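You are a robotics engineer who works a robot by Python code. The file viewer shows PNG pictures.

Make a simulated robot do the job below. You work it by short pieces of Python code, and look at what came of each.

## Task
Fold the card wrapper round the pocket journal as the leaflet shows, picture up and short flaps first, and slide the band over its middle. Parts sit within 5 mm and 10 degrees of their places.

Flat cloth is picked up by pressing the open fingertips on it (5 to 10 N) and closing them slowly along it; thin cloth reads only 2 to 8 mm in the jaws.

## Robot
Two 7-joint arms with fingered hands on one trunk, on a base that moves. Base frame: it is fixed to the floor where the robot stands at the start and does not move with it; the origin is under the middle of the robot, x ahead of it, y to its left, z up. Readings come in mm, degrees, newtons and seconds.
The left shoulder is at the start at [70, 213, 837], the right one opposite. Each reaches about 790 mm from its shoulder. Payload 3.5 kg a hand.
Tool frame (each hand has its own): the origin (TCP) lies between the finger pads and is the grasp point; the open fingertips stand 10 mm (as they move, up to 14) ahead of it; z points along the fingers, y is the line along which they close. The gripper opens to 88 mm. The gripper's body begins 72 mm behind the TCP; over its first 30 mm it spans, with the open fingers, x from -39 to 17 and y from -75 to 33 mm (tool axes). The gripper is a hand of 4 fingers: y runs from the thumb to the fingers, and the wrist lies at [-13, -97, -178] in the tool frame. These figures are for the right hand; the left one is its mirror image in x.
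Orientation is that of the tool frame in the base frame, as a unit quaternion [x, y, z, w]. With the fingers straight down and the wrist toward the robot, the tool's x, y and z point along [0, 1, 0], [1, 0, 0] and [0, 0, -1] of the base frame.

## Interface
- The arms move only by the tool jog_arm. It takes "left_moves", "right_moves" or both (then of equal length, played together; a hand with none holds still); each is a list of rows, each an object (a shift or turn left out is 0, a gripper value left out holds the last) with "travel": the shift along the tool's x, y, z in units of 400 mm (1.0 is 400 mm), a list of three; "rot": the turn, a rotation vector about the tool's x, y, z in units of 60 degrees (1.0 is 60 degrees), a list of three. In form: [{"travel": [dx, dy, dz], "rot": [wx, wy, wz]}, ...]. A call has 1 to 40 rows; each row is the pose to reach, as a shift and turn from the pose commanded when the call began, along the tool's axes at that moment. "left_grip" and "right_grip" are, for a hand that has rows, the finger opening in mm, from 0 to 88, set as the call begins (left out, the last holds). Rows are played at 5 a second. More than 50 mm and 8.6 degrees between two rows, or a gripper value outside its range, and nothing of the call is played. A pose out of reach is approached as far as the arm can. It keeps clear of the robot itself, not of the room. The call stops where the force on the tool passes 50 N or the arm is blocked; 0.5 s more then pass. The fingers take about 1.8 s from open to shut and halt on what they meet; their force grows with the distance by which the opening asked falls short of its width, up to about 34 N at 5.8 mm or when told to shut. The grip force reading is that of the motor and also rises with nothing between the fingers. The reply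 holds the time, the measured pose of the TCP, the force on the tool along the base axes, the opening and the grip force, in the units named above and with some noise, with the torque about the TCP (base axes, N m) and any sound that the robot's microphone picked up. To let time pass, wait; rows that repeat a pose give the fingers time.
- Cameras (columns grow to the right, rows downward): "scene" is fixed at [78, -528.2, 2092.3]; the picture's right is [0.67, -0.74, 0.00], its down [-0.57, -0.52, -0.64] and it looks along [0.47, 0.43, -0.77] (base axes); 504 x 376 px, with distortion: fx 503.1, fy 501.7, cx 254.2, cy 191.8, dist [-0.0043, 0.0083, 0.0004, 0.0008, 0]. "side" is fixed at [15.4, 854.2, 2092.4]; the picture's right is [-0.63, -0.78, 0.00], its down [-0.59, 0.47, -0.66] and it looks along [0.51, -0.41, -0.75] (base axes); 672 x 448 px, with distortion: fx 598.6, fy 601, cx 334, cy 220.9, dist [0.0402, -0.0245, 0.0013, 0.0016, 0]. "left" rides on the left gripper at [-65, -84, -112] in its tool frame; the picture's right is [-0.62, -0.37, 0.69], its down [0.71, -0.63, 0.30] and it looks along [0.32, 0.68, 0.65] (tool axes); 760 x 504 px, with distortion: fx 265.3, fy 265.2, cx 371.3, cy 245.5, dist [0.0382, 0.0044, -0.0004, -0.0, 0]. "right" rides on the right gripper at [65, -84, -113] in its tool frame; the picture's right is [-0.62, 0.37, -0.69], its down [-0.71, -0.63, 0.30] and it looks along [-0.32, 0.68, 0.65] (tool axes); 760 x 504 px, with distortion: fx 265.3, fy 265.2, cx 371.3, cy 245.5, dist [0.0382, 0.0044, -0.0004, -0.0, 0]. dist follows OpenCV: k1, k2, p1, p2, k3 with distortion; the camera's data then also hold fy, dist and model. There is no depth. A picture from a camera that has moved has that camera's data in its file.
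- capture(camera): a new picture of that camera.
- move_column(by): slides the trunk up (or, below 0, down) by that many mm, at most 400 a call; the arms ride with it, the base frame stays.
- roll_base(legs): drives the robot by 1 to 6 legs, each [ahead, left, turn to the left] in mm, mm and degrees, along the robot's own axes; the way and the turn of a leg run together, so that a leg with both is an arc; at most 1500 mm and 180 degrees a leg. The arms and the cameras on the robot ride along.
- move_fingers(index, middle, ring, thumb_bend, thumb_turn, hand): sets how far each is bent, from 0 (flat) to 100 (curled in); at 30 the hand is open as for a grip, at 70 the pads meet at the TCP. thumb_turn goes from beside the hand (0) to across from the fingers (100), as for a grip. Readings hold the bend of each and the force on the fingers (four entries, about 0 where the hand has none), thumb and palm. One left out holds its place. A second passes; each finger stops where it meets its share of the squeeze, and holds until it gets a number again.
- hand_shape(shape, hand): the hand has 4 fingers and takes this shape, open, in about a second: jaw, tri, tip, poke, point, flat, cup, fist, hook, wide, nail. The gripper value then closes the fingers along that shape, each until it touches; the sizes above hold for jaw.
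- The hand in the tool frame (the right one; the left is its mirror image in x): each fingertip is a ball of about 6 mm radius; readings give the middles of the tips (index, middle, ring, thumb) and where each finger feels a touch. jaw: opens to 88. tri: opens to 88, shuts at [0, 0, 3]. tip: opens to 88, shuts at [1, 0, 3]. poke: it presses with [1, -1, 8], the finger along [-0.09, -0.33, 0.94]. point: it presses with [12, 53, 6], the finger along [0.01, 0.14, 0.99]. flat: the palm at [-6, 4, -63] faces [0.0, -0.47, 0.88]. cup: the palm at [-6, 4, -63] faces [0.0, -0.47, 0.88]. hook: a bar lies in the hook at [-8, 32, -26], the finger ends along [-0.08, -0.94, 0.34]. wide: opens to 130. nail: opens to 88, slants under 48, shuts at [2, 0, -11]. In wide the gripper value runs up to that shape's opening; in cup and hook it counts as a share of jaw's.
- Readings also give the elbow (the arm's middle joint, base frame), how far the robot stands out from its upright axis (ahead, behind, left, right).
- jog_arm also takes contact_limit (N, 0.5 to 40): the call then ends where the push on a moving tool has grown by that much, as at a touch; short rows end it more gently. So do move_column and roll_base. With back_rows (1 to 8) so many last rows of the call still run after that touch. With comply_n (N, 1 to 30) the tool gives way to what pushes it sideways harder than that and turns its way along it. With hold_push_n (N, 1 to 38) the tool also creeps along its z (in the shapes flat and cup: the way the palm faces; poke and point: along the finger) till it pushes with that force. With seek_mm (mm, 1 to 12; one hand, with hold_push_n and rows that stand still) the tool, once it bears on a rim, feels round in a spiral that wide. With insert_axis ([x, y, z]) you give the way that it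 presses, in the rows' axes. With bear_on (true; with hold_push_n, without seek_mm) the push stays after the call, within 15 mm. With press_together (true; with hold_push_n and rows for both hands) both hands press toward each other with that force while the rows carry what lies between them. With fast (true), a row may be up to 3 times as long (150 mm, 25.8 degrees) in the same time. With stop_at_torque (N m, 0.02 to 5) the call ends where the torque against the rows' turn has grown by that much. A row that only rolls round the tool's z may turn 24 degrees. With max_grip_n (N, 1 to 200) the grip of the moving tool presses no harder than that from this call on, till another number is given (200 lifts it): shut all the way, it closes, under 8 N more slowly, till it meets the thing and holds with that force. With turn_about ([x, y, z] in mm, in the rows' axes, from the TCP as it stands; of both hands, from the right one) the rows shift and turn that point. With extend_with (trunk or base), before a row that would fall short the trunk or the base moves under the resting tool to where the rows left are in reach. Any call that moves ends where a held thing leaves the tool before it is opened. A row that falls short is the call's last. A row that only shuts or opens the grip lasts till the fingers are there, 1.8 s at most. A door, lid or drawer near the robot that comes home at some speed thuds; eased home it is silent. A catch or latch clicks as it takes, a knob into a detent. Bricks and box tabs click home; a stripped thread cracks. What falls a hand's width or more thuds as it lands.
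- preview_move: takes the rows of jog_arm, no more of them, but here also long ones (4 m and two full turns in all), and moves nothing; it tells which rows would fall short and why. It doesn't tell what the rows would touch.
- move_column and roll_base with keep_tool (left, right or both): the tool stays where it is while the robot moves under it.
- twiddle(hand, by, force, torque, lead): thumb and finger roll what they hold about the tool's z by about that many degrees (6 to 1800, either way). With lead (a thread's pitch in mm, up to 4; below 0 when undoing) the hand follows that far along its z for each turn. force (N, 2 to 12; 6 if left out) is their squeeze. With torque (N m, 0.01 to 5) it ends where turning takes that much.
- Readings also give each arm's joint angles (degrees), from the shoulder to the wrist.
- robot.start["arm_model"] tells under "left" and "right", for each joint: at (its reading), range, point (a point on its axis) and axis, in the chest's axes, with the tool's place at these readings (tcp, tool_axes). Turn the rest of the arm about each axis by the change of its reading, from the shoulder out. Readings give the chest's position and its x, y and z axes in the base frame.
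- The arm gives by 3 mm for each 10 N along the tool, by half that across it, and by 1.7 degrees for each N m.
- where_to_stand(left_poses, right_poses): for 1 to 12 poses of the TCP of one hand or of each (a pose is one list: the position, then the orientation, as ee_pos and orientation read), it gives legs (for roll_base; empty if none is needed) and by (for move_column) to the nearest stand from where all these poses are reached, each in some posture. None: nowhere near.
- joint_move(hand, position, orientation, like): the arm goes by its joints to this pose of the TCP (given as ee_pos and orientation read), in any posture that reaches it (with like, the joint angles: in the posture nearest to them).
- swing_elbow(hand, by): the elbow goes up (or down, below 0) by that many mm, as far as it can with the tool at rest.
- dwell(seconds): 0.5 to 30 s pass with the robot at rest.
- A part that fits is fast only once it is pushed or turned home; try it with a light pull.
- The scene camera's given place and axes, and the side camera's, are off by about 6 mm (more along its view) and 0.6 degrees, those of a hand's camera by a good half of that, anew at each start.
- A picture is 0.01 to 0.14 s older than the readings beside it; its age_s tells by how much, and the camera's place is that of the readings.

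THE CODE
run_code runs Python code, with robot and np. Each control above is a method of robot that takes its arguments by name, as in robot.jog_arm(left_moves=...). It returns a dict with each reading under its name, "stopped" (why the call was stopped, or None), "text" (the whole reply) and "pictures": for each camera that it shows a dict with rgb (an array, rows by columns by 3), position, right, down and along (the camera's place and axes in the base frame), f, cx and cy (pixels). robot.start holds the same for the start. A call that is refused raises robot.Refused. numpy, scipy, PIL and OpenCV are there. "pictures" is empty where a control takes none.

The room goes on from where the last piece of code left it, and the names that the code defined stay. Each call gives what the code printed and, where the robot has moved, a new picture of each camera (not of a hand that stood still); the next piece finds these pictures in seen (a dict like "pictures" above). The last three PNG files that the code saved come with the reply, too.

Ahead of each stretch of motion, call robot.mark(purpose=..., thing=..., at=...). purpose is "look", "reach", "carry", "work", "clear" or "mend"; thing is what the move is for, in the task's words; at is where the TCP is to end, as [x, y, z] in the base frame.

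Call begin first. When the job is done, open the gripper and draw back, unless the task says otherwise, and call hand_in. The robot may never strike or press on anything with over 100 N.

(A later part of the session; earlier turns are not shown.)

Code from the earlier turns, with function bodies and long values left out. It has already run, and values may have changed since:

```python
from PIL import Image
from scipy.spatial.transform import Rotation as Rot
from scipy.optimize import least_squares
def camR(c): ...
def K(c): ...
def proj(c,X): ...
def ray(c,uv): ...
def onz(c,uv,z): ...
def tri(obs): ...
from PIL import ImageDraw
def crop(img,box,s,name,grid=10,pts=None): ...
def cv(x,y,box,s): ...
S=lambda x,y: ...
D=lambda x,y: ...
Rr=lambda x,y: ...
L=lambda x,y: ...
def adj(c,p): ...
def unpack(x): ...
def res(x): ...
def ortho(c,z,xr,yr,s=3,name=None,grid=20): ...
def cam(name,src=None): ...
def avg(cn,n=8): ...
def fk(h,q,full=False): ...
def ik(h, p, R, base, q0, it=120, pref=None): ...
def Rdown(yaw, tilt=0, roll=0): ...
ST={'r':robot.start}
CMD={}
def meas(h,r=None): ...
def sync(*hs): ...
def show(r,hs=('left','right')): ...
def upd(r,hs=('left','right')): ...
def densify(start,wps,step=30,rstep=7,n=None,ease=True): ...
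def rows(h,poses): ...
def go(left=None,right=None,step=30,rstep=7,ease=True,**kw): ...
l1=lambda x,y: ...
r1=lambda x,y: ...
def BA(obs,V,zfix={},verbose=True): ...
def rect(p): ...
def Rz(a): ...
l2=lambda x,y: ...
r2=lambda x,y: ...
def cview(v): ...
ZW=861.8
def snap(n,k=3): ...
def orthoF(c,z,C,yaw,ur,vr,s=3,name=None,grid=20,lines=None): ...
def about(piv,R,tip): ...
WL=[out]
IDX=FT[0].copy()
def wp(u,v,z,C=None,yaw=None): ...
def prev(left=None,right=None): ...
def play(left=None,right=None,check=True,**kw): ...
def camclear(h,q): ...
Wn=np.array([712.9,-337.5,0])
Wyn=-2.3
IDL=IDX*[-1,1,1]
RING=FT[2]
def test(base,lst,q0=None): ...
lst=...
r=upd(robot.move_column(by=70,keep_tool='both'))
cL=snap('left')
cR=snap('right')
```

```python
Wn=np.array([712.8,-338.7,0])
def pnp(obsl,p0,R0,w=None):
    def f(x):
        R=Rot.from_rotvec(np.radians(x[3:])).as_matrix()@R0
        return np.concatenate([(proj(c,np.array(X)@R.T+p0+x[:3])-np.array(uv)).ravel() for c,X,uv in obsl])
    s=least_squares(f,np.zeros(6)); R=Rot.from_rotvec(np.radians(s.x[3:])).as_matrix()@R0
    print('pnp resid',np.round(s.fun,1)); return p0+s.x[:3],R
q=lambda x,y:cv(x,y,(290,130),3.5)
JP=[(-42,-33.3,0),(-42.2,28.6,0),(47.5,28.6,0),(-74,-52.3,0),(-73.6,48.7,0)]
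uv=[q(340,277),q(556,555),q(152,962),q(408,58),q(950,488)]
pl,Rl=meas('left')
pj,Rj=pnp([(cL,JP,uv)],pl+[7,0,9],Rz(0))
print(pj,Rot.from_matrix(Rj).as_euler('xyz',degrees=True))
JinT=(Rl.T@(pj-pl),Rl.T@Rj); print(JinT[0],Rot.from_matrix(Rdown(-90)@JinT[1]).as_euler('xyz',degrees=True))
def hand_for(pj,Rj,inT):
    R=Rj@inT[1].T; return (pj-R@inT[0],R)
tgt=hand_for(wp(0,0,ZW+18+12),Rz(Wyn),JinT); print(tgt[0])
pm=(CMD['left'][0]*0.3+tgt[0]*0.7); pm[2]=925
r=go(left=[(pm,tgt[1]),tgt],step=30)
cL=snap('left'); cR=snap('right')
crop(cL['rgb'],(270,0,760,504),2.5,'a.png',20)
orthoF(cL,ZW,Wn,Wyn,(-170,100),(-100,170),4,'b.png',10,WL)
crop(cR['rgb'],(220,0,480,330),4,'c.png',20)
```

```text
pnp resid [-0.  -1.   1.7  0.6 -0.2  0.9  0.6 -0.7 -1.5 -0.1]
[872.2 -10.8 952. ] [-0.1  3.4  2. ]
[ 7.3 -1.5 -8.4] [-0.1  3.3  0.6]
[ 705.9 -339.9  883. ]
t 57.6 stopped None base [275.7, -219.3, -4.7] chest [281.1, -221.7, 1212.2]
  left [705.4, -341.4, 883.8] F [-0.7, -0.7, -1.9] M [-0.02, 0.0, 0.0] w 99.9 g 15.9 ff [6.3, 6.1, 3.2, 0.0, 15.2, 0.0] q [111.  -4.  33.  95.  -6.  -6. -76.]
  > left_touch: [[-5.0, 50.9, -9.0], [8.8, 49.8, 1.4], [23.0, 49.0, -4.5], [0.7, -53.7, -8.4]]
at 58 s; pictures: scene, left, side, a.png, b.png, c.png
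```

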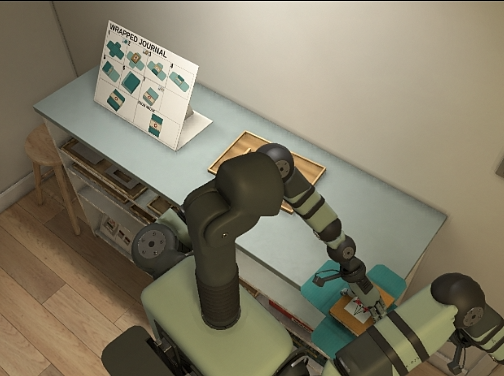

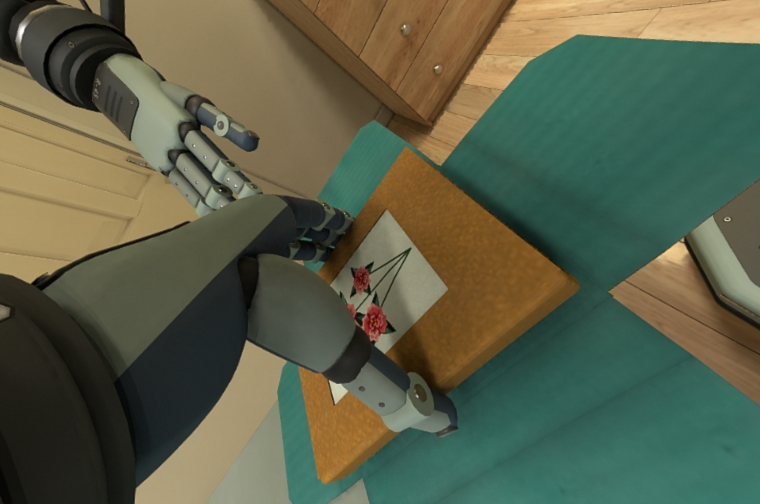

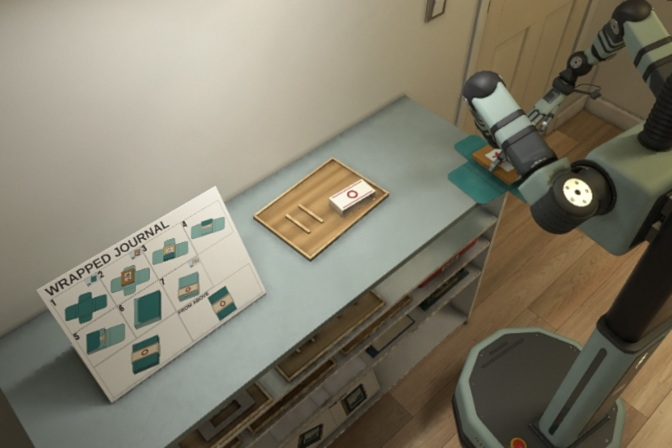

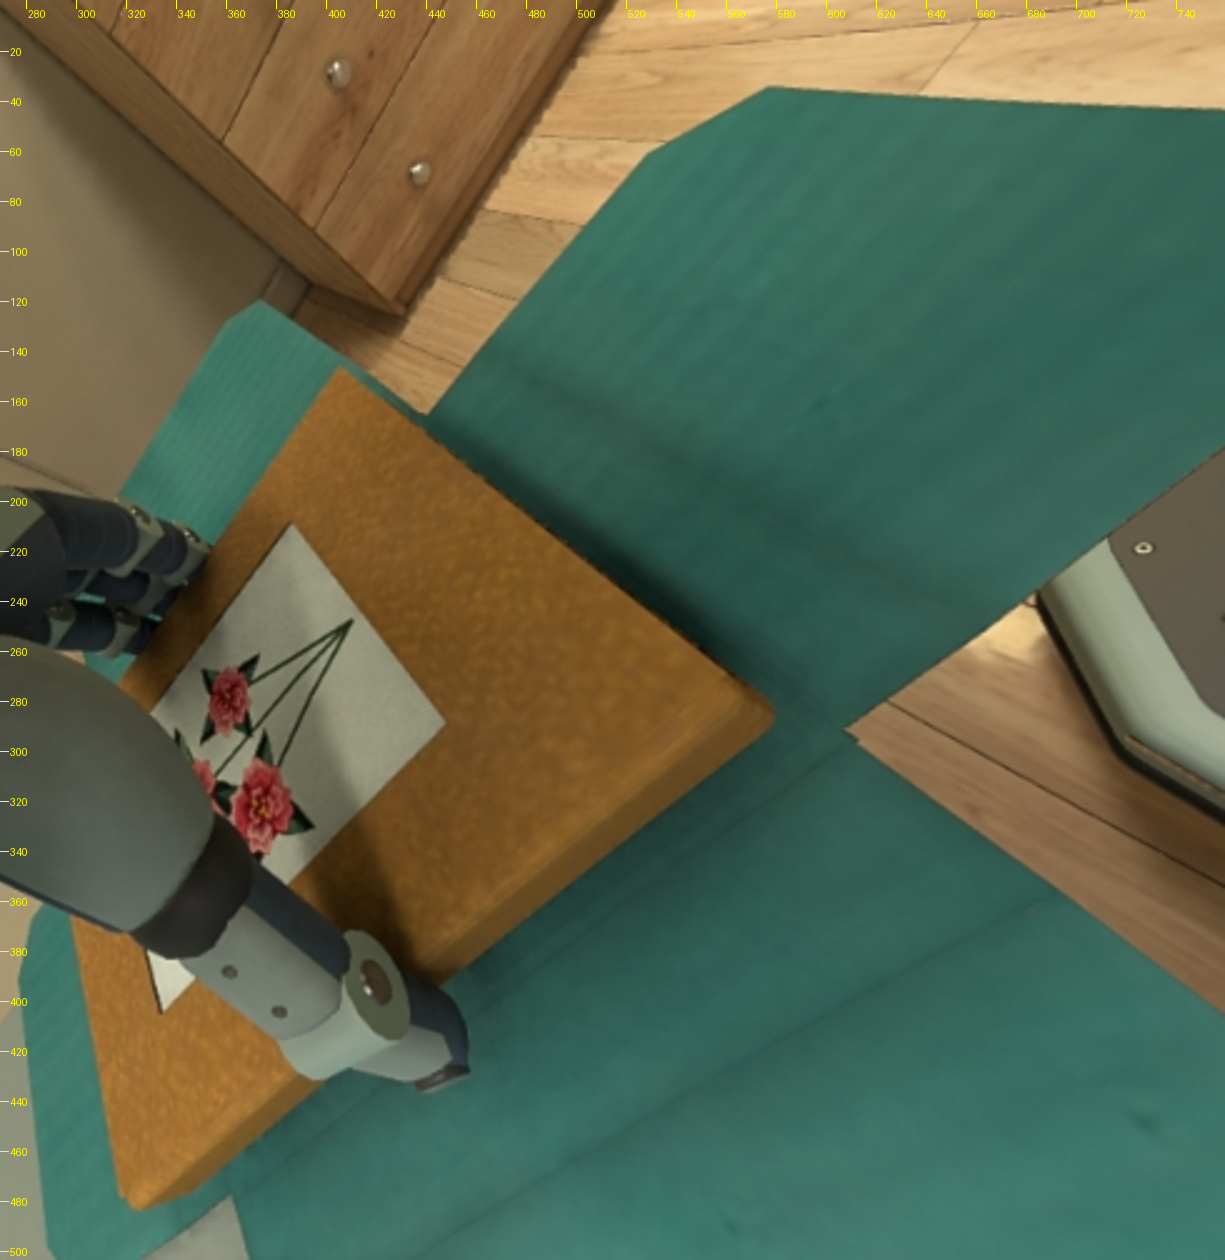

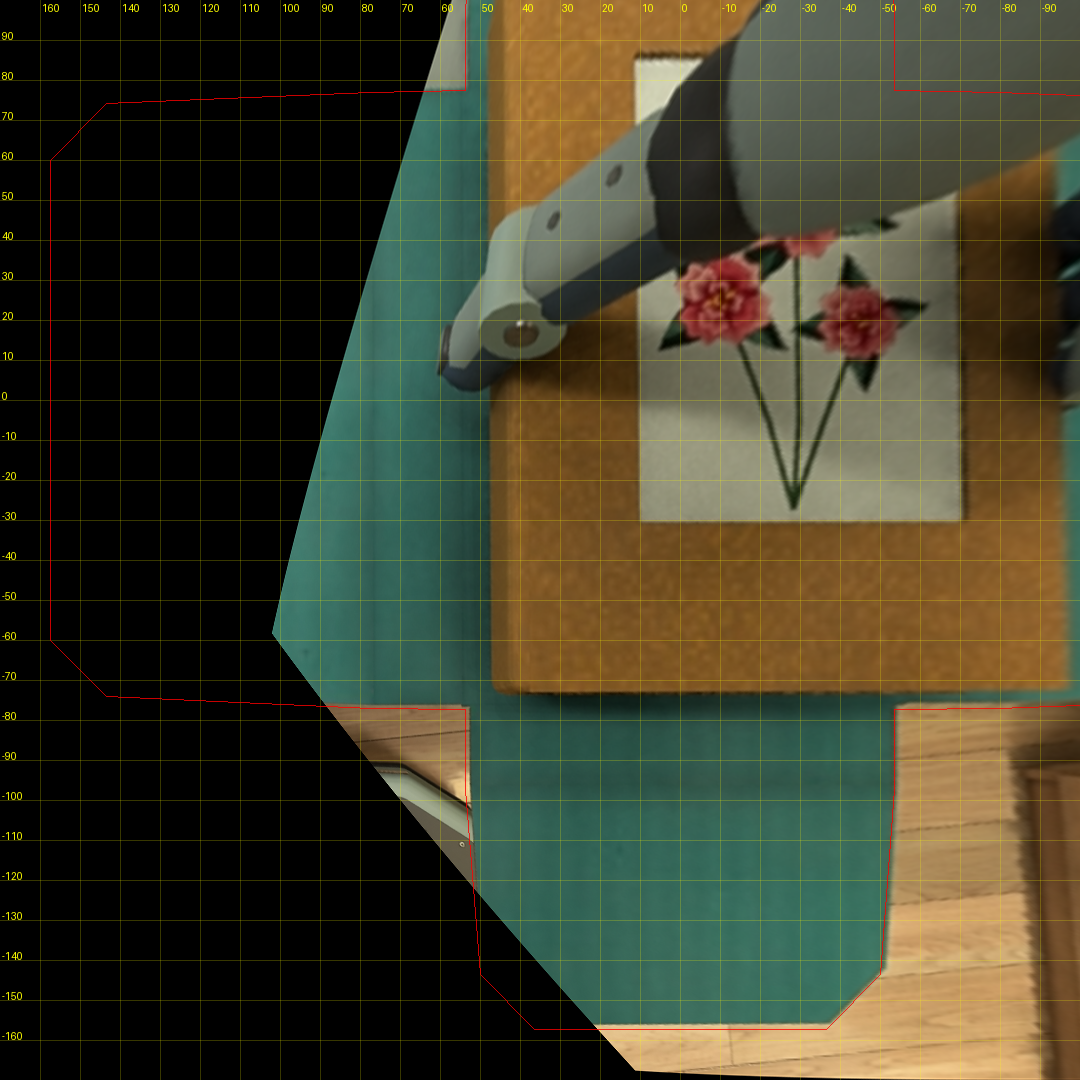

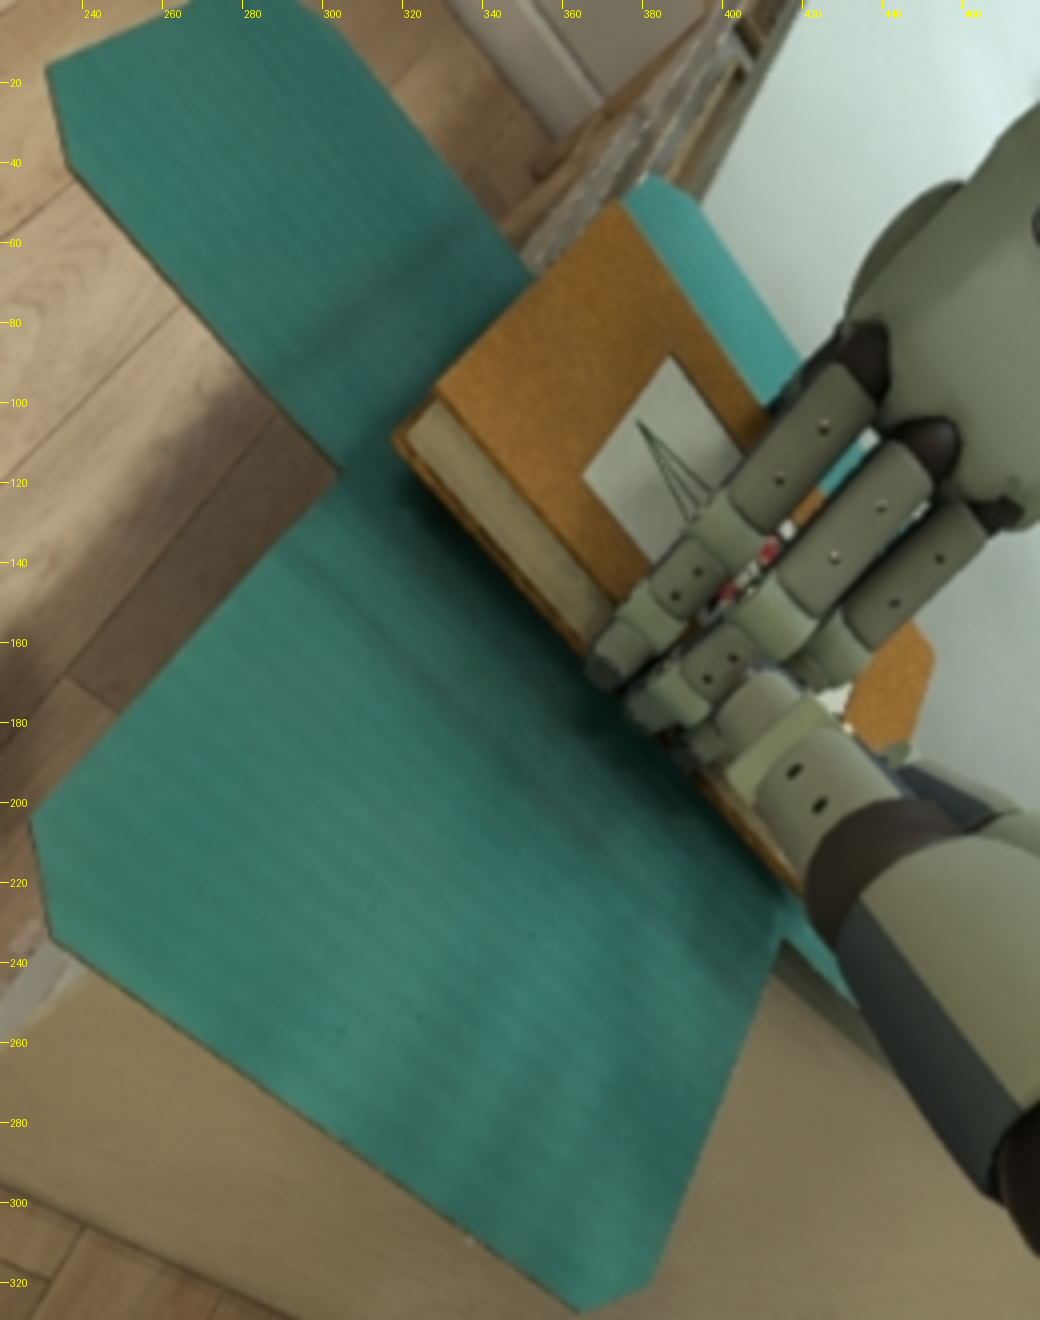

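```python
def campose(c,X,uv,wp_=1.0):
    def f(x): return np.r_[(proj(adj(c,x),X)-np.array(uv)).ravel()/.7, x/np.array([3,3,3,.6,.6,.6])*wp_]
    s=least_squares(f,np.zeros(6),loss='soft_l1'); print('cam fix',s.x.round(2).tolist(),'res',np.round(s.fun[:-6]*.7,1)); return adj(c,s.x)
W3=lambda L,z=None:np.array([wp(u,v,ZW if z is None else z) for u,v in L])
qa=lambda x,y:cv(x,y,(270,0),2.5); qc=lambda x,y:cv(x,y,(220,0),4)
cL2=campose(cL,W3([(-77.3,53.7),(-77.3,-53.7),(-157.3,-36.5),(-143.5,-50),(77.3,53.7),(-74,-160.5),(-60,-174.5)]),[qa(845,729),qa(427,414),qa(768,87),qa(646,154),qa(232,1195),qa(262,299),qa(226,321)])
cR2=campose(cR,W3([(-157.3,-36.5),(-143.5,-50),(-77.3,-53.7),(-74,-160.5),(-60,-174.5),(60,-174.5),(74,-160.5),(77.3,-53.7)]),[qc(46,66),qc(67,165),qc(341,471),qc(29,818),qc(52,938),qc(581,1313),qc(650,1284),qc(783,937)])
pj,Rj=pnp([(cL2,JP[:4],[qa(293,522),qa(445,722),qa(163,1012),qa(340,366)]),(cR2,[JP[0],JP[1],JP[3]],[qc(582,476),qc(671,355),qc(437,386)])],wp(0,0,892),Rz(Wyn))
print('journal in wrapper frame',Rz(-Wyn)@(pj-Wn),Rot.from_matrix(Rz(-Wyn)@Rj).as_euler('xyz',degrees=True).round(2).tolist())
for a,b in (((340,366),(437,386)),((293,522),(582,476)),((445,722),(671,355))):
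    X,e=tri([(cL2,qa(*a)),(cR2,qc(*b))]); print(Rz(-Wyn)@(X-Wn),e)
for t in (17,18,19): print(t,proj(cR2,pj+Rj@[-74,-52.3,-t]),qc(390,437))
```

```text
cam fix [0.32, 0.47, -1.31, -0.3, -0.08, -0.1] res [-0.1 -0.2 -0.4  0.7  0.2 -0.1  1.4 -0.1 -0.  -0.2 -0.7  0.3 -0.1  0.3]
cam fix [0.67, -1.76, -0.09, 0.2, -0.01, -0.12] res [-0.4  0.1  0.2 -0.2  0.1  0.7 -0.  -0.3  0.  -0.1  0.1  0.1 -0.1  0.2 -0.  -0.4]
pnp resid [-0.7 -0.2  0.2  0.6  0.1  0.2 -0.1 -0.5 -0.3  0.6  0.4 -0.4 -1.   0.1]
journal in wrapper frame [ -0.1  -1.1 892.2] [0.61, 1.55, -0.34]
[-74.  -52.3 893.9] [array([-0.1,  0.2]), array([-0.1, -0.1])]
[-42.4 -33.5 893.1] [array([-0.1,  0.1]), array([-0.1, -0.1])]
[-42.1  27.3 893.3] [array([ 0.1, -0.1]), array([0., 0.])]
17 [[316.4 109.1]] (317.0, 108.75)
18 [[315.7 109.9]] (317.0, 108.75)
19 [[315.1 110.6]] (317.0, 108.75)
at 58 s; pictures: none, as the robot has not moved
```

```python
pc,Rc=CMD['left']
JinC=(Rc.T@(pj-pc),Rc.T@Rj)
ps=[hand_for(wp(0,-0.3,z),Rz(Wyn),JinC) for z in (889,885.5,883,881.5,880,879,878,877,876)]
robot.mark(purpose='carry',thing='pocket journal',at=ps[5][0].round().tolist())
r=play(left=ps,contact_limit=4.5); print(r['left_fingertips'])
cL=snap('left'); cR=snap('right')
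JL2=WL+[[(74,52.3),(74,-52.3),(-74,-52.3),(-74,52.3),(74,52.3)]]
crop(cL['rgb'],(270,0,760,504),2.5,'a.png',20)
crop(cR['rgb'],(220,0,480,330),4,'c.png',20)
```

```text
t 59.9 stopped stopped in row 9 (left hand): the force on the tool changed by as much as was asked; the commanded pose now lies on the row's line, as far along as the tool got base [275.7, -219.3, -4.7] chest [280.9, -221.8, 1212.1]
  left [705.0, -339.6, 872.4] F [-0.1, -1.0, 0.9] M [0.08, 0.01, -0.06] w 99.9 g 16.0 ff [7.2, 6.5, 3.4, 0.0, 16.9, 0.1] q [109.  -4.  32.  95.  -6.  -2. -77.]
  > left_touch: [[-5.1, 51.6, -9.3], [8.8, 51.0, 1.2], [23.1, 51.5, -4.9], [0.3, -53.3, -8.4]]
[[-5.4, 56.1, -2.5], [9.4, 53.8, 1.0], [22.7, 54.8, -1.4], [0.9, -59.8, -2.3]]
at 60 s; pictures: scene, left, side, a.png, c.png
```

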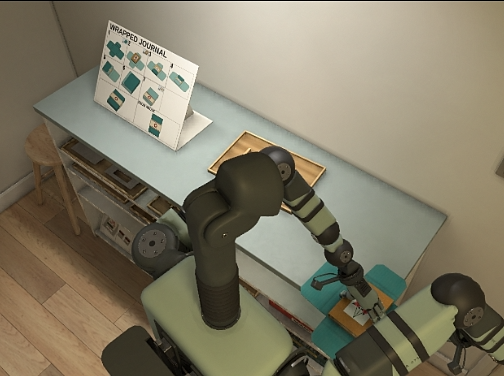

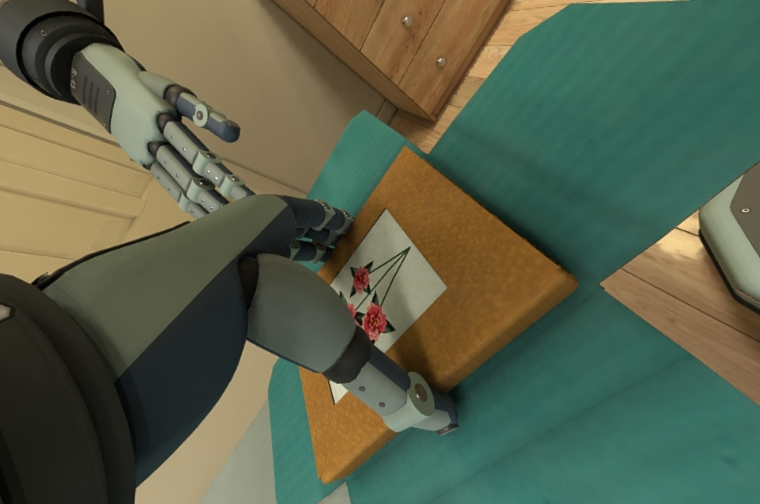

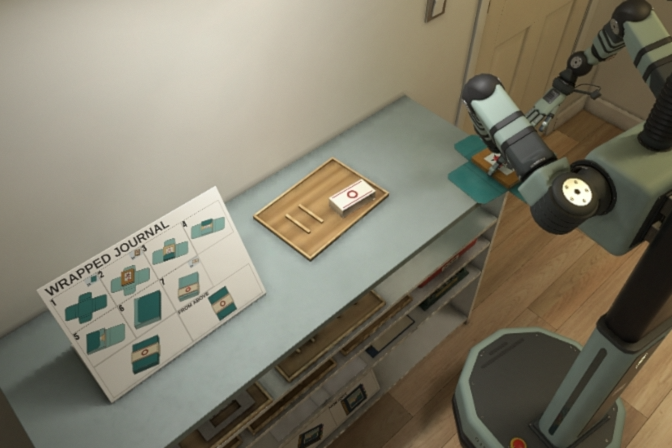

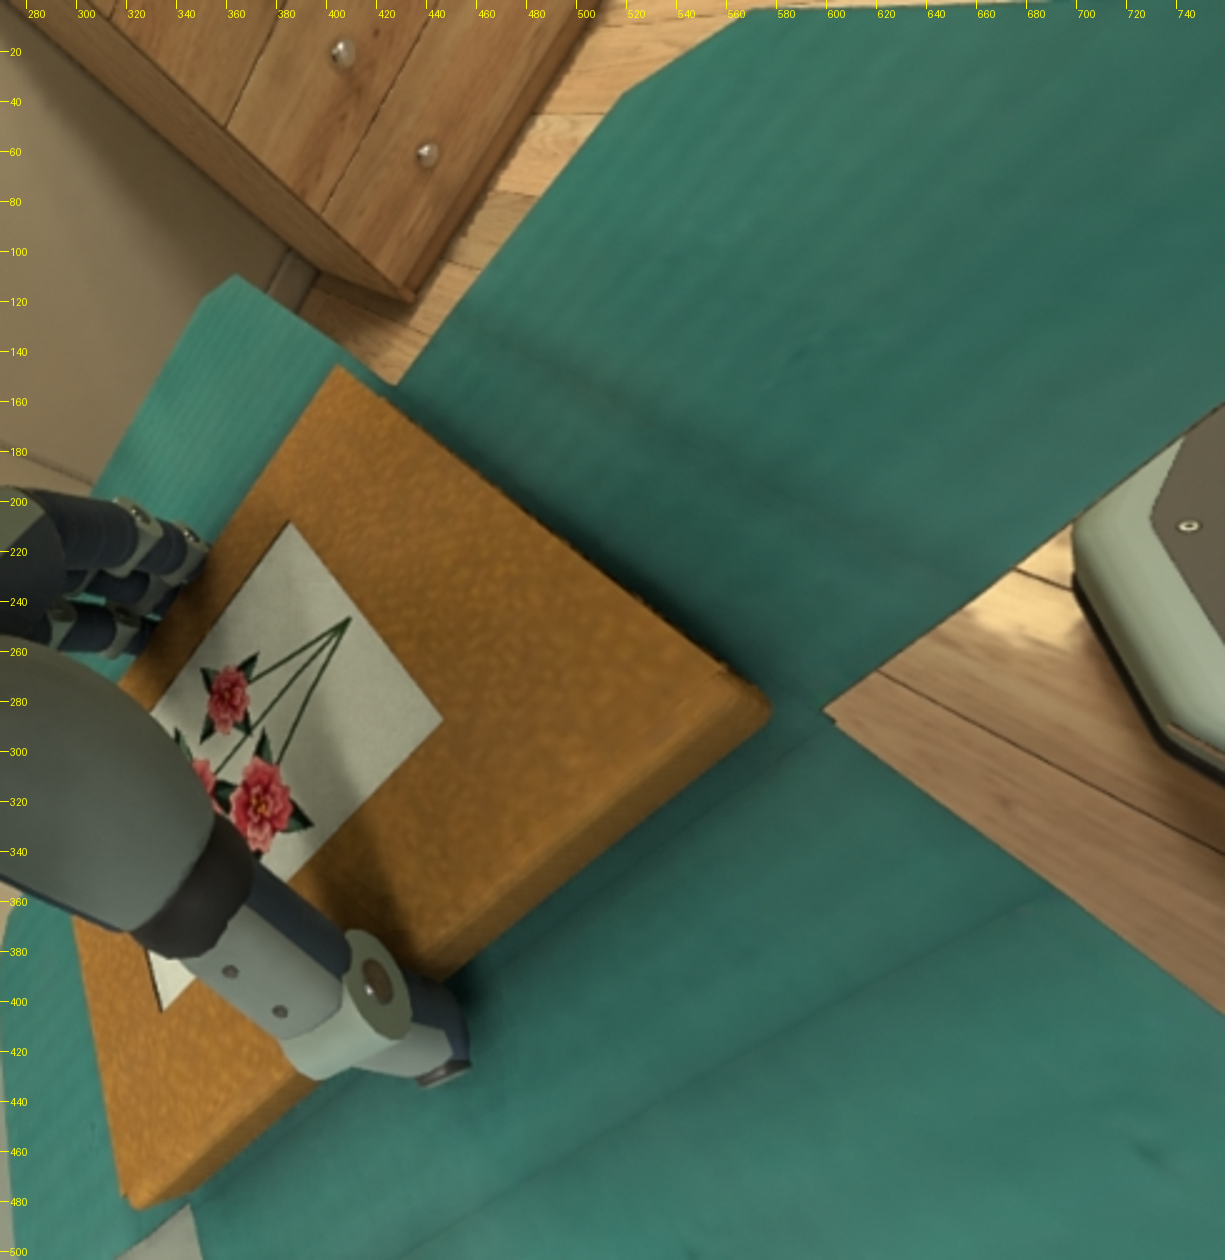

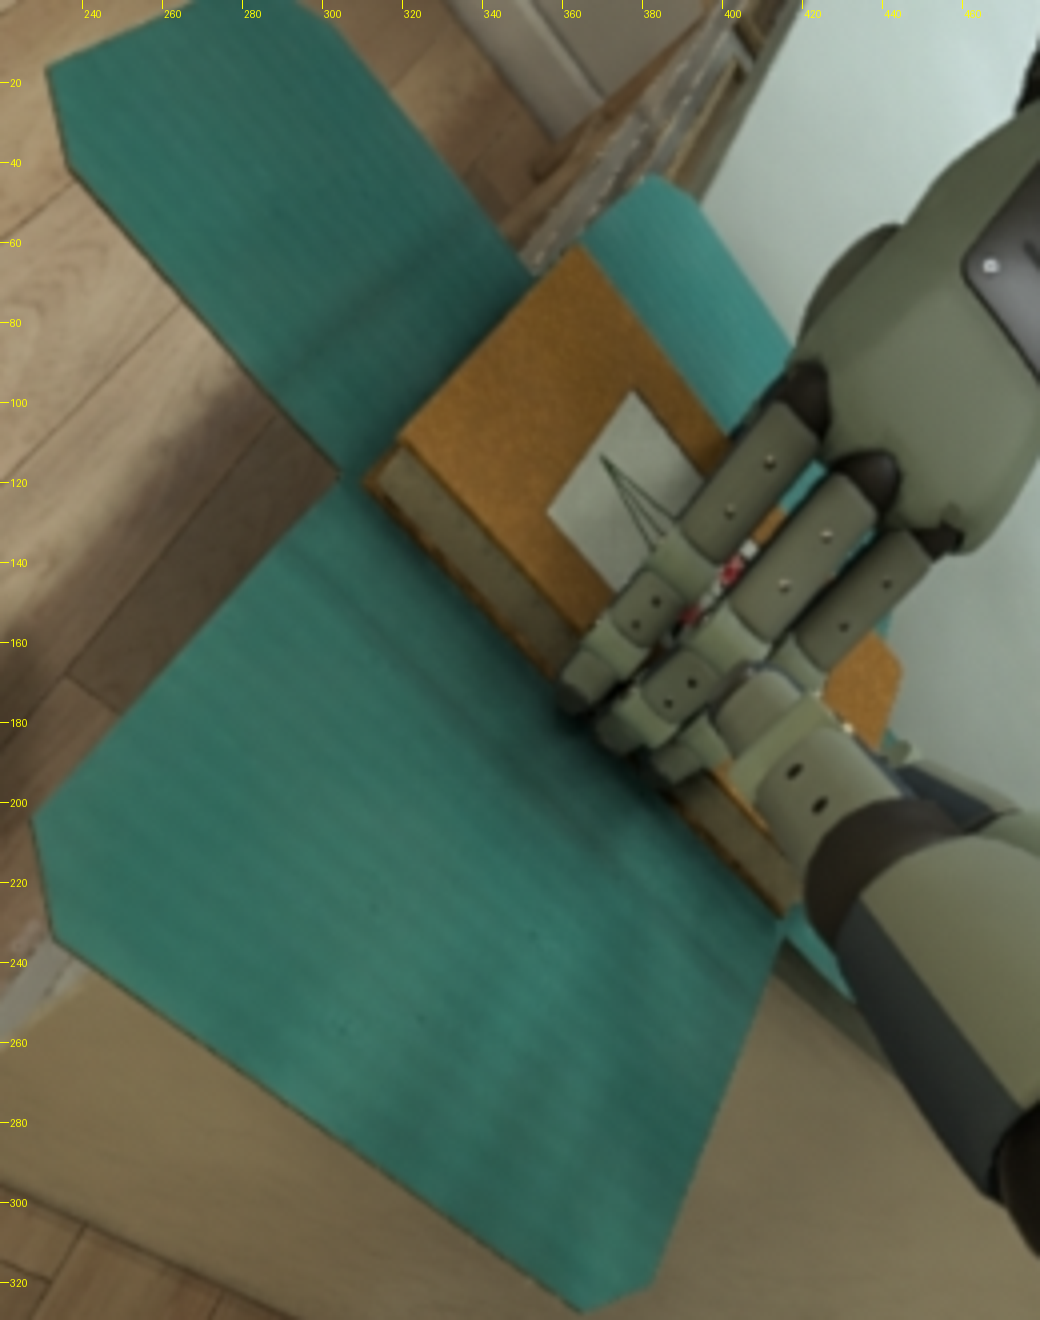

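```python
cL2=campose(cL,W3([(-77.3,53.7),(-77.3,-53.7),(-143.5,-50),(77.3,53.7),(-74,-160.5),(-60,-174.5)]),[qa(822,711),qa(396,386),qa(623,94),qa(189,1205),qa(236,274),qa(203,298)])
cR2=campose(cR,W3([(-157.3,-36.5),(-143.5,-50),(-77.3,-53.7),(-74,-160.5),(-60,-174.5),(60,-174.5),(74,-160.5),(77.3,-53.7)]),[qc(46,67),qc(67,165),qc(340,474),qc(30,818),qc(53,938),qc(581,1313),qc(651,1284),qc(783,937)])
pj,Rj=pnp([(cL2,JP[:4],[qa(290,520),qa(443,719),qa(163,1011),qa(337,364)]),(cR2,[JP[0],JP[1],JP[3]],[qc(547,512),qc(633,390),qc(401,437)])],wp(0,0,880),Rz(Wyn))
print('journal in wrapper frame',Rz(-Wyn)@(pj-Wn),Rot.from_matrix(Rz(-Wyn)@Rj).as_euler('xyz',degrees=True).round(2).tolist())
def draw(c,box,s,name,lines):
    crop(c['rgb'],box,s,name,20); im=Image.open(name); d=ImageDraw.Draw(im)
    for X,col in lines:
        X=np.array(X,float); X=np.concatenate([np.linspace(X[i],X[i+1],6) for i in range(len(X)-1)])
        d.line([((u+.5-box[0])*s,(v+.5-box[1])*s) for u,v in proj(c,X)],fill=col)
    im.save(name)
ln=[]
for al in (0,15,30,45,60):
    ca,sa=np.cos(np.radians(al)),np.sin(np.radians(al))
    ln.append(([wp(-76+l*ca,v,ZW+20+l*sa) for l,v in((46,-50),(60,-36.5),(60,36.5),(46,50))],'red'))
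draw(cR2,(300,20,480,220),5.5,'a.png',ln); draw(cL2,(220,130,520,430),3.5,'b.png',ln)
```

```text
cam fix [-0.09, 0.2, -1.02, -0.27, -0.1, -0.09] res [-0.1 -0.1 -0.5  0.3  1.5 -0.2  0.  -0.1 -0.1  0.2 -0.3  0.4]
cam fix [0.49, -1.68, 0.04, 0.16, -0.09, -0.14] res [-0.4  0.1  0.2 -0.   0.3  0.1 -0.1 -0.3  0.  -0.   0.3  0.1 -0.3  0.2 -0.1 -0.3]
pnp resid [-0.4  0.   0.   0.4 -0.   0.4 -0.2 -0.2 -0.8  0.7  0.  -0.1 -0.8 -0.5]
journal in wrapper frame [ -0.2  -0.7 879.5] [0.17, 0.44, 0.38]
at 60 s; pictures: a.png, b.png
```

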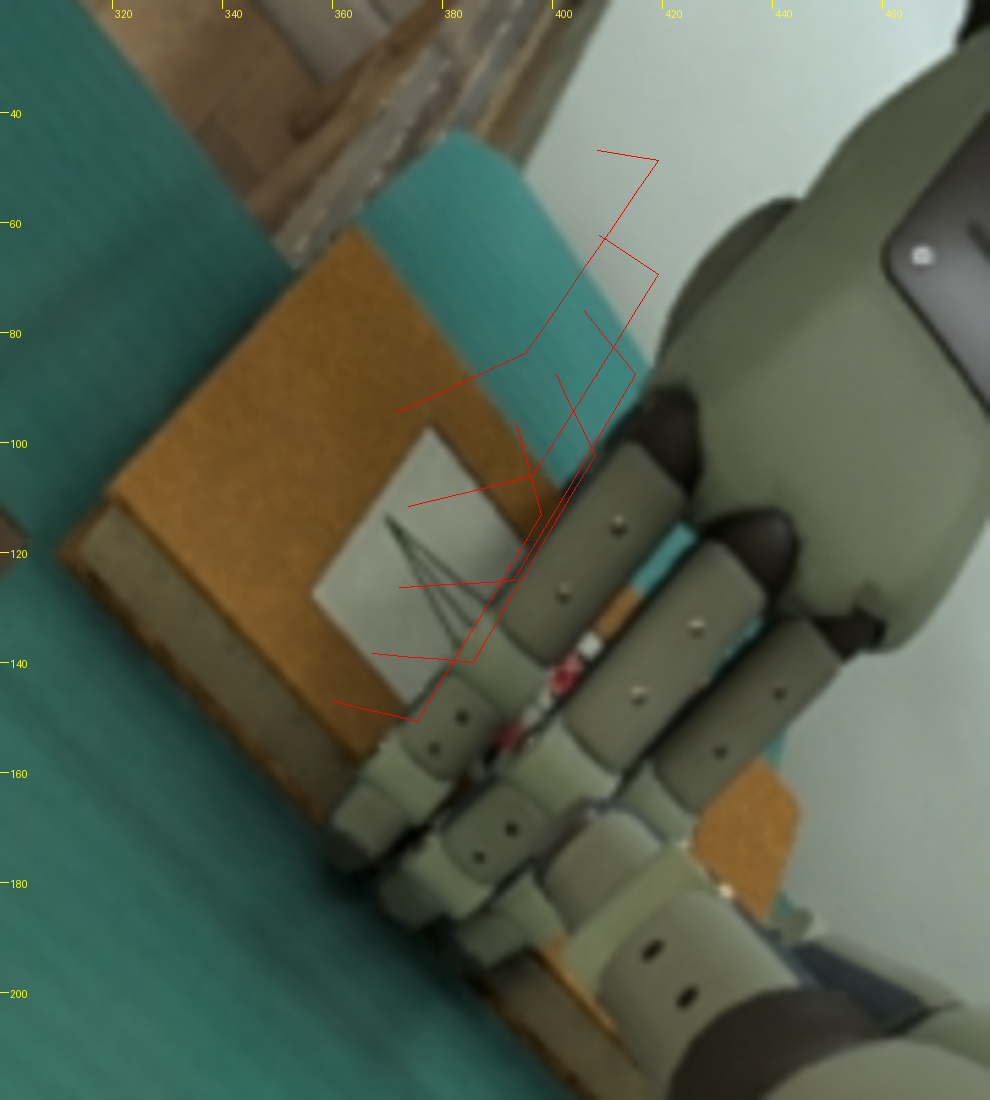

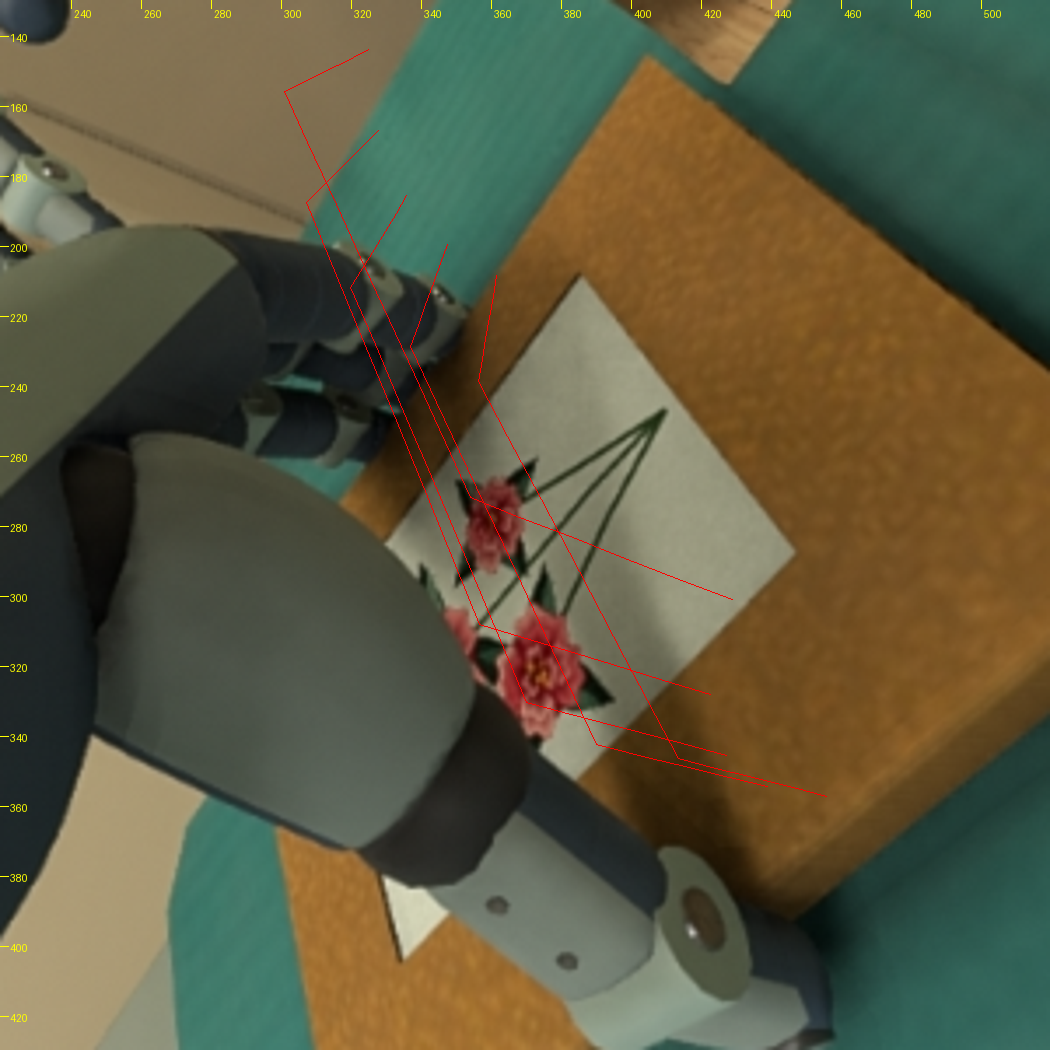

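```python
pr,Rr_=meas('right'); tp=np.array(ST['r']['right_fingertips'])@Rr_.T+pr
crop(cL['rgb'],(60,40,280,240),6,'a.png',10,pts=proj(cL2,tp))
print(ST['r']['right_fingertips'],proj(cL2,tp))
print(Rr_.T@(cL2['position']-pr))
```

```text
[[10.2, 81.3, -21.6], [-8.6, 89.9, -15.8], [-27.4, 82.0, -20.0], [35.0, 47.7, -40.3]] [[245.7 198.9]
 [245.  228.3]
 [228.5 236.5]
 [225.5 129.9]]
[126.8 240.1 -77.5]
at 60 s; pictures: a.png
```

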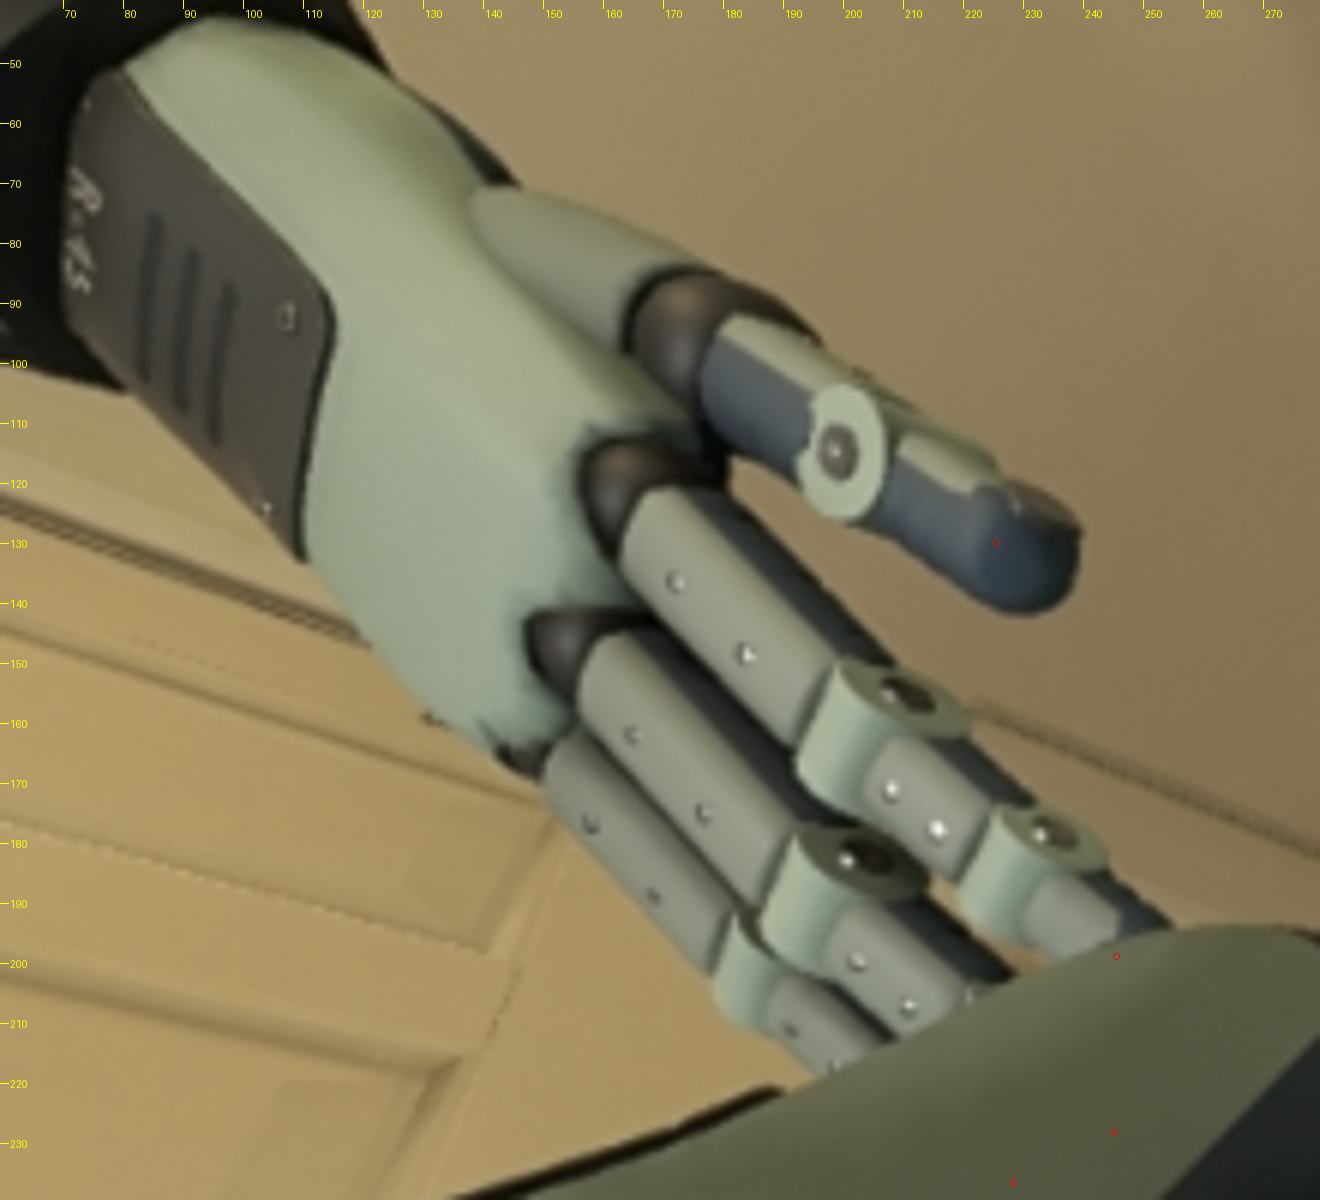

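```python
FT=np.array(ST['r']['right_fingertips']); IDX,MID,RING,THB=FT
o=Rr_.T@(cL2['position']-pr)
for n,uv,x in (('mcp',(168,124),9),('pip',(206,162),9.6),('dip',(231,185),10),('tip',(245.7,198.9),10.2),('mmcp',(157,149),-9),('mpip',(199,189),-9),('tmcp',(176,98),28),('tip',(202,114),32)):
    d=Rr_.T@ray(cL2,uv)[0]; print(n,o+d*(x-o[0])/d[0])
```

```text
mcp [  9.   21.7 -66.3]
pip [  9.6  52.5 -44.6]
dip [ 10.   70.4 -30.1]
tip [ 10.2  81.3 -21.6]
mmcp [ -9.   28.1 -68.5]
mpip [ -9.   59.4 -43.8]
tmcp [ 28.   19.9 -65.9]
tip [ 32.   34.1 -52.6]
at 60 s; pictures: none, as the robot has not moved
```

```python
def handmodel(tips,h='right'):
    sx=1 if h=='right' else -1; S=[]
    for tip,m,r0 in zip(tips,([9,21.7,-66.3],[-9,28,-68],[-27,24,-66],[28,20,-66]),(8.5,8.5,8.5,9)):
        m=np.array(m)*[sx,1,1]
        for t in np.linspace(0,1,40): S.append(np.r_[np.array(tip)*(1-t)+m*t,6.3*(1-t)+r0*t])
    return np.array(S)
FLAP=dict(N=((-1,0),77.3,20,60,52),F=((1,0),77.3,20,60,52),L=((0,1),55.3,22,80,75.5),R=((0,-1),55.3,24.3,95,75.5))
def foldpose(fl,ang,rho,along,R,ref,HS,gap=0,th=None):
    (ou,ov),d,h,l,hw=FLAP[fl]; Rw=Rz(Wyn); o=Rw@[ou,ov,0]; a=Rw@[abs(ov),abs(ou),0]; z=np.array([0,0,1.])
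    C=np.r_[Wn[:2],ZW-0.5]; th=np.radians(min(ang,90) if th is None else th); ph=np.radians(ang)
    P2=C+o*d+h*(np.cos(th)*o+np.sin(th)*z); e=np.cos(ph)*o+np.sin(ph)*z; n=np.sin(ph)*o-np.cos(ph)*z
    p=P2+rho*e+along*a-R@ref
    c=HS[:,:3]@R.T+p-P2; r=HS[:,3]
    dl=np.hypot(np.maximum(np.abs(c@a)-hw,0),np.maximum(np.maximum(c@e-l,-h-c@e),0)); m=dl<r
    need=(0.5+np.sqrt(r[m]**2-dl[m]**2)-(c@n)[m]).max()
    return (p+n*(need+gap),R)
def inW(p): return Rz(-Wyn)@(np.array(p)-np.r_[Wn[:2],0])
HR=handmodel(FT)
RN=Rdown(84,0)
sched=[(0,30,-39),(8,30,-39),(18,30,-39),(30,30,-38),(42,30,-37),(54,30,-35),(66,29,-33),(78,28,-30),(90,28,-27),(103,28,-24),(116,28,-22),(127,28,-22)]
arc=[foldpose('N',a,rho,al,RN,RING,HR) for a,rho,al in sched]
for (a,_,_),(p,R) in zip(sched,arc): print(a,inW(p+R@RING),inW(p+R@MID),inW(p+R@THB))
st=foldpose('N',0,30,-39,RN,RING,HR,gap=7)
w=[about(wp(-85,-92,905),RN,RING),about(wp(-124,-76,868),RN,RING),about(wp(-127,-64,838),RN,RING),st]
app=densify(CMD['right'],w,step=22)
print(len(app),prev(right=app+arc))
robot.mark(purpose='work',thing='pocket journal',at=CMD['left'][0].round().tolist())
r=play(left=[CMD['left']]*3,hold_push_n=4,bear_on=True)
robot.mark(purpose='reach',thing='near short flap',at=st[0].round().tolist())
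r=play(right=app); print(meas('right')[0]-st[0], r['left_contact_force'])
```

```text
0 [-127.3  -39.   836.8] [-145.6  -29.9  832.6] [-191.8  -69.2  857.1]
8 [-129.8  -39.   846.9] [-148.1  -29.9  842.7] [-194.3  -69.2  867.2]
18 [-130.6  -39.   859. ] [-148.9  -29.9  854.8] [-195.1  -69.2  879.3]
30 [-129.6  -38.   870.7] [-147.8  -28.9  866.5] [-194.1  -68.2  891. ]
42 [-125.5  -37.   882.5] [-143.8  -27.9  878.3] [-190.   -67.2  902.8]
54 [-118.9  -35.   892.9] [-137.1  -25.9  888.7] [-183.3  -65.2  913.2]
66 [-108.9  -33.   900.9] [-127.1  -23.9  896.7] [-173.3  -63.2  921.2]
78 [-96.8 -30.  906.2] [-115.1  -20.9  902. ] [-161.3  -60.2  926.5]
90 [-84.1 -27.  909.3] [-102.4  -17.9  905.1] [-148.6  -57.2  929.6]
103 [-77.6 -24.  910.1] [-95.9 -14.9 905.9] [-142.1  -54.2  930.4]
116 [-71.1 -22.  909.4] [-89.4 -12.9 905.2] [-135.6  -52.2  929.7]
127 [-65.9 -22.  907.8] [-84.1 -12.9 903.6] [-130.4  -52.2  928.1]
15 True
t 60.6 stopped None base [275.7, -219.3, -4.7] chest [280.3, -223.1, 1212.1]
  left [705.2, -339.7, 872.2] F [0.4, 0.1, 1.7] M [0.12, -0.03, -0.03] w 99.9 g 16.5 ff [7.2, 6.4, 3.3, 0.0, 17.4, 0.0] q [109.  -4.  32.  95.  -6.  -3. -77.]
  > left_touch: [[-5.2, 50.8, -9.8], [9.5, 51.3, 0.6], [22.9, 49.8, -4.5], [0.0, -54.4, -9.4]]
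t 64.6 stopped None base [275.7, -219.3, -4.7] chest [280.0, -223.0, 1212.0]
  right [548.5, -454.0, 811.6] F [-0.1, -0.1, 0.4] M [-0.01, 0.03, -0.04] w 80.7 g 0.0 ff [0.1, 0.0, 0.0, 0.0, 0.1, 0.0] q [ 103.   10.  -26.  121.  -58.    1. -116.]
  > left_touch: [[-5.4, 50.7, -9.3], [9.6, 51.7, 1.3], [23.3, 50.6, -4.2], [-0.2, -54.1, -9.2]]
[ 0.3 -2.8  1.8] [-1.0, -0.5, 1.2]
at 65 s; pictures: scene, right, side
```

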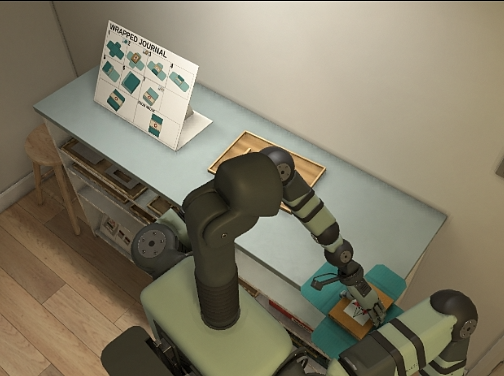

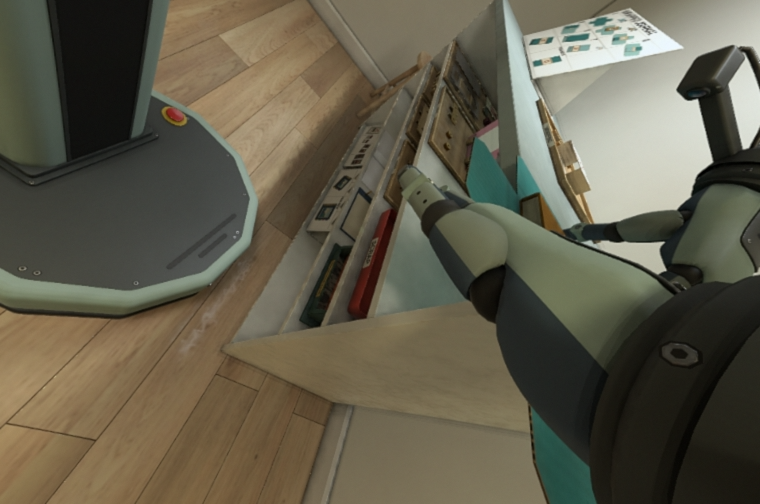

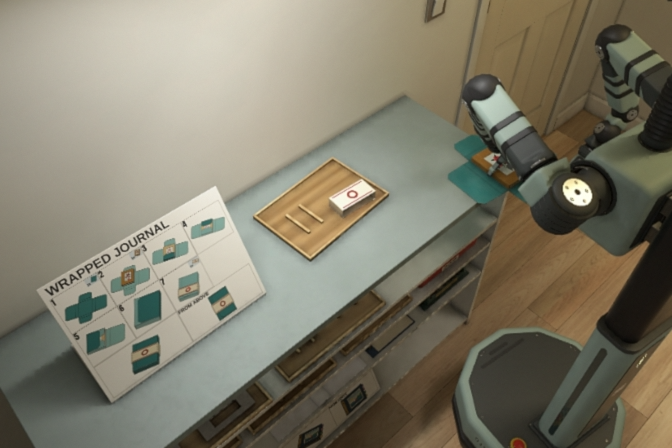

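```python
robot.mark(purpose='work',thing='near short flap',at=arc[-1][0].round().tolist())
r=play(right=arc+[arc[-1]]*2,contact_limit=7); print(meas('right')[0]-arc[-1][0], r['left_contact_force'])
print([l for l in r['text'].split('\n') if 'mean' in l])
cL=snap('left'); cR=snap('right')
crop(cL['rgb'],(200,0,760,504),2,'a.png',20); crop(cR['rgb'],(280,60,620,400),3,'b.png',20)
```

```text
t 70.3 stopped None base [275.7, -219.3, -4.7] chest [280.0, -222.7, 1212.5]
  right [609.4, -437.9, 888.4] F [-0.6, -0.5, 1.2] M [0.07, -0.07, 0.08] w 80.7 g 0.1 ff [0.0, 0.0, 1.7, 0.0, 0.0, 0.0] q [ 118.    2.  -27.  121.  -59.   -8. -102.]
  > left_touch: [[-3.6, 51.8, -9.2], [8.9, 51.1, 2.5], [22.3, 50.8, -5.1], [-0.5, -53.3, -8.9]]
  > right_touch: [-, -, [-31.1, 80.8, -17.1], -]
[-0.9 -1.2  0.6] [2.2, 0.5, 1.6]
['left_mean force: [1.09, 0.85, 1.71]', 'right_mean force: [-1.37, -0.59, 1.01]']
at 70 s; pictures: scene, right, side, a.png, b.png
```

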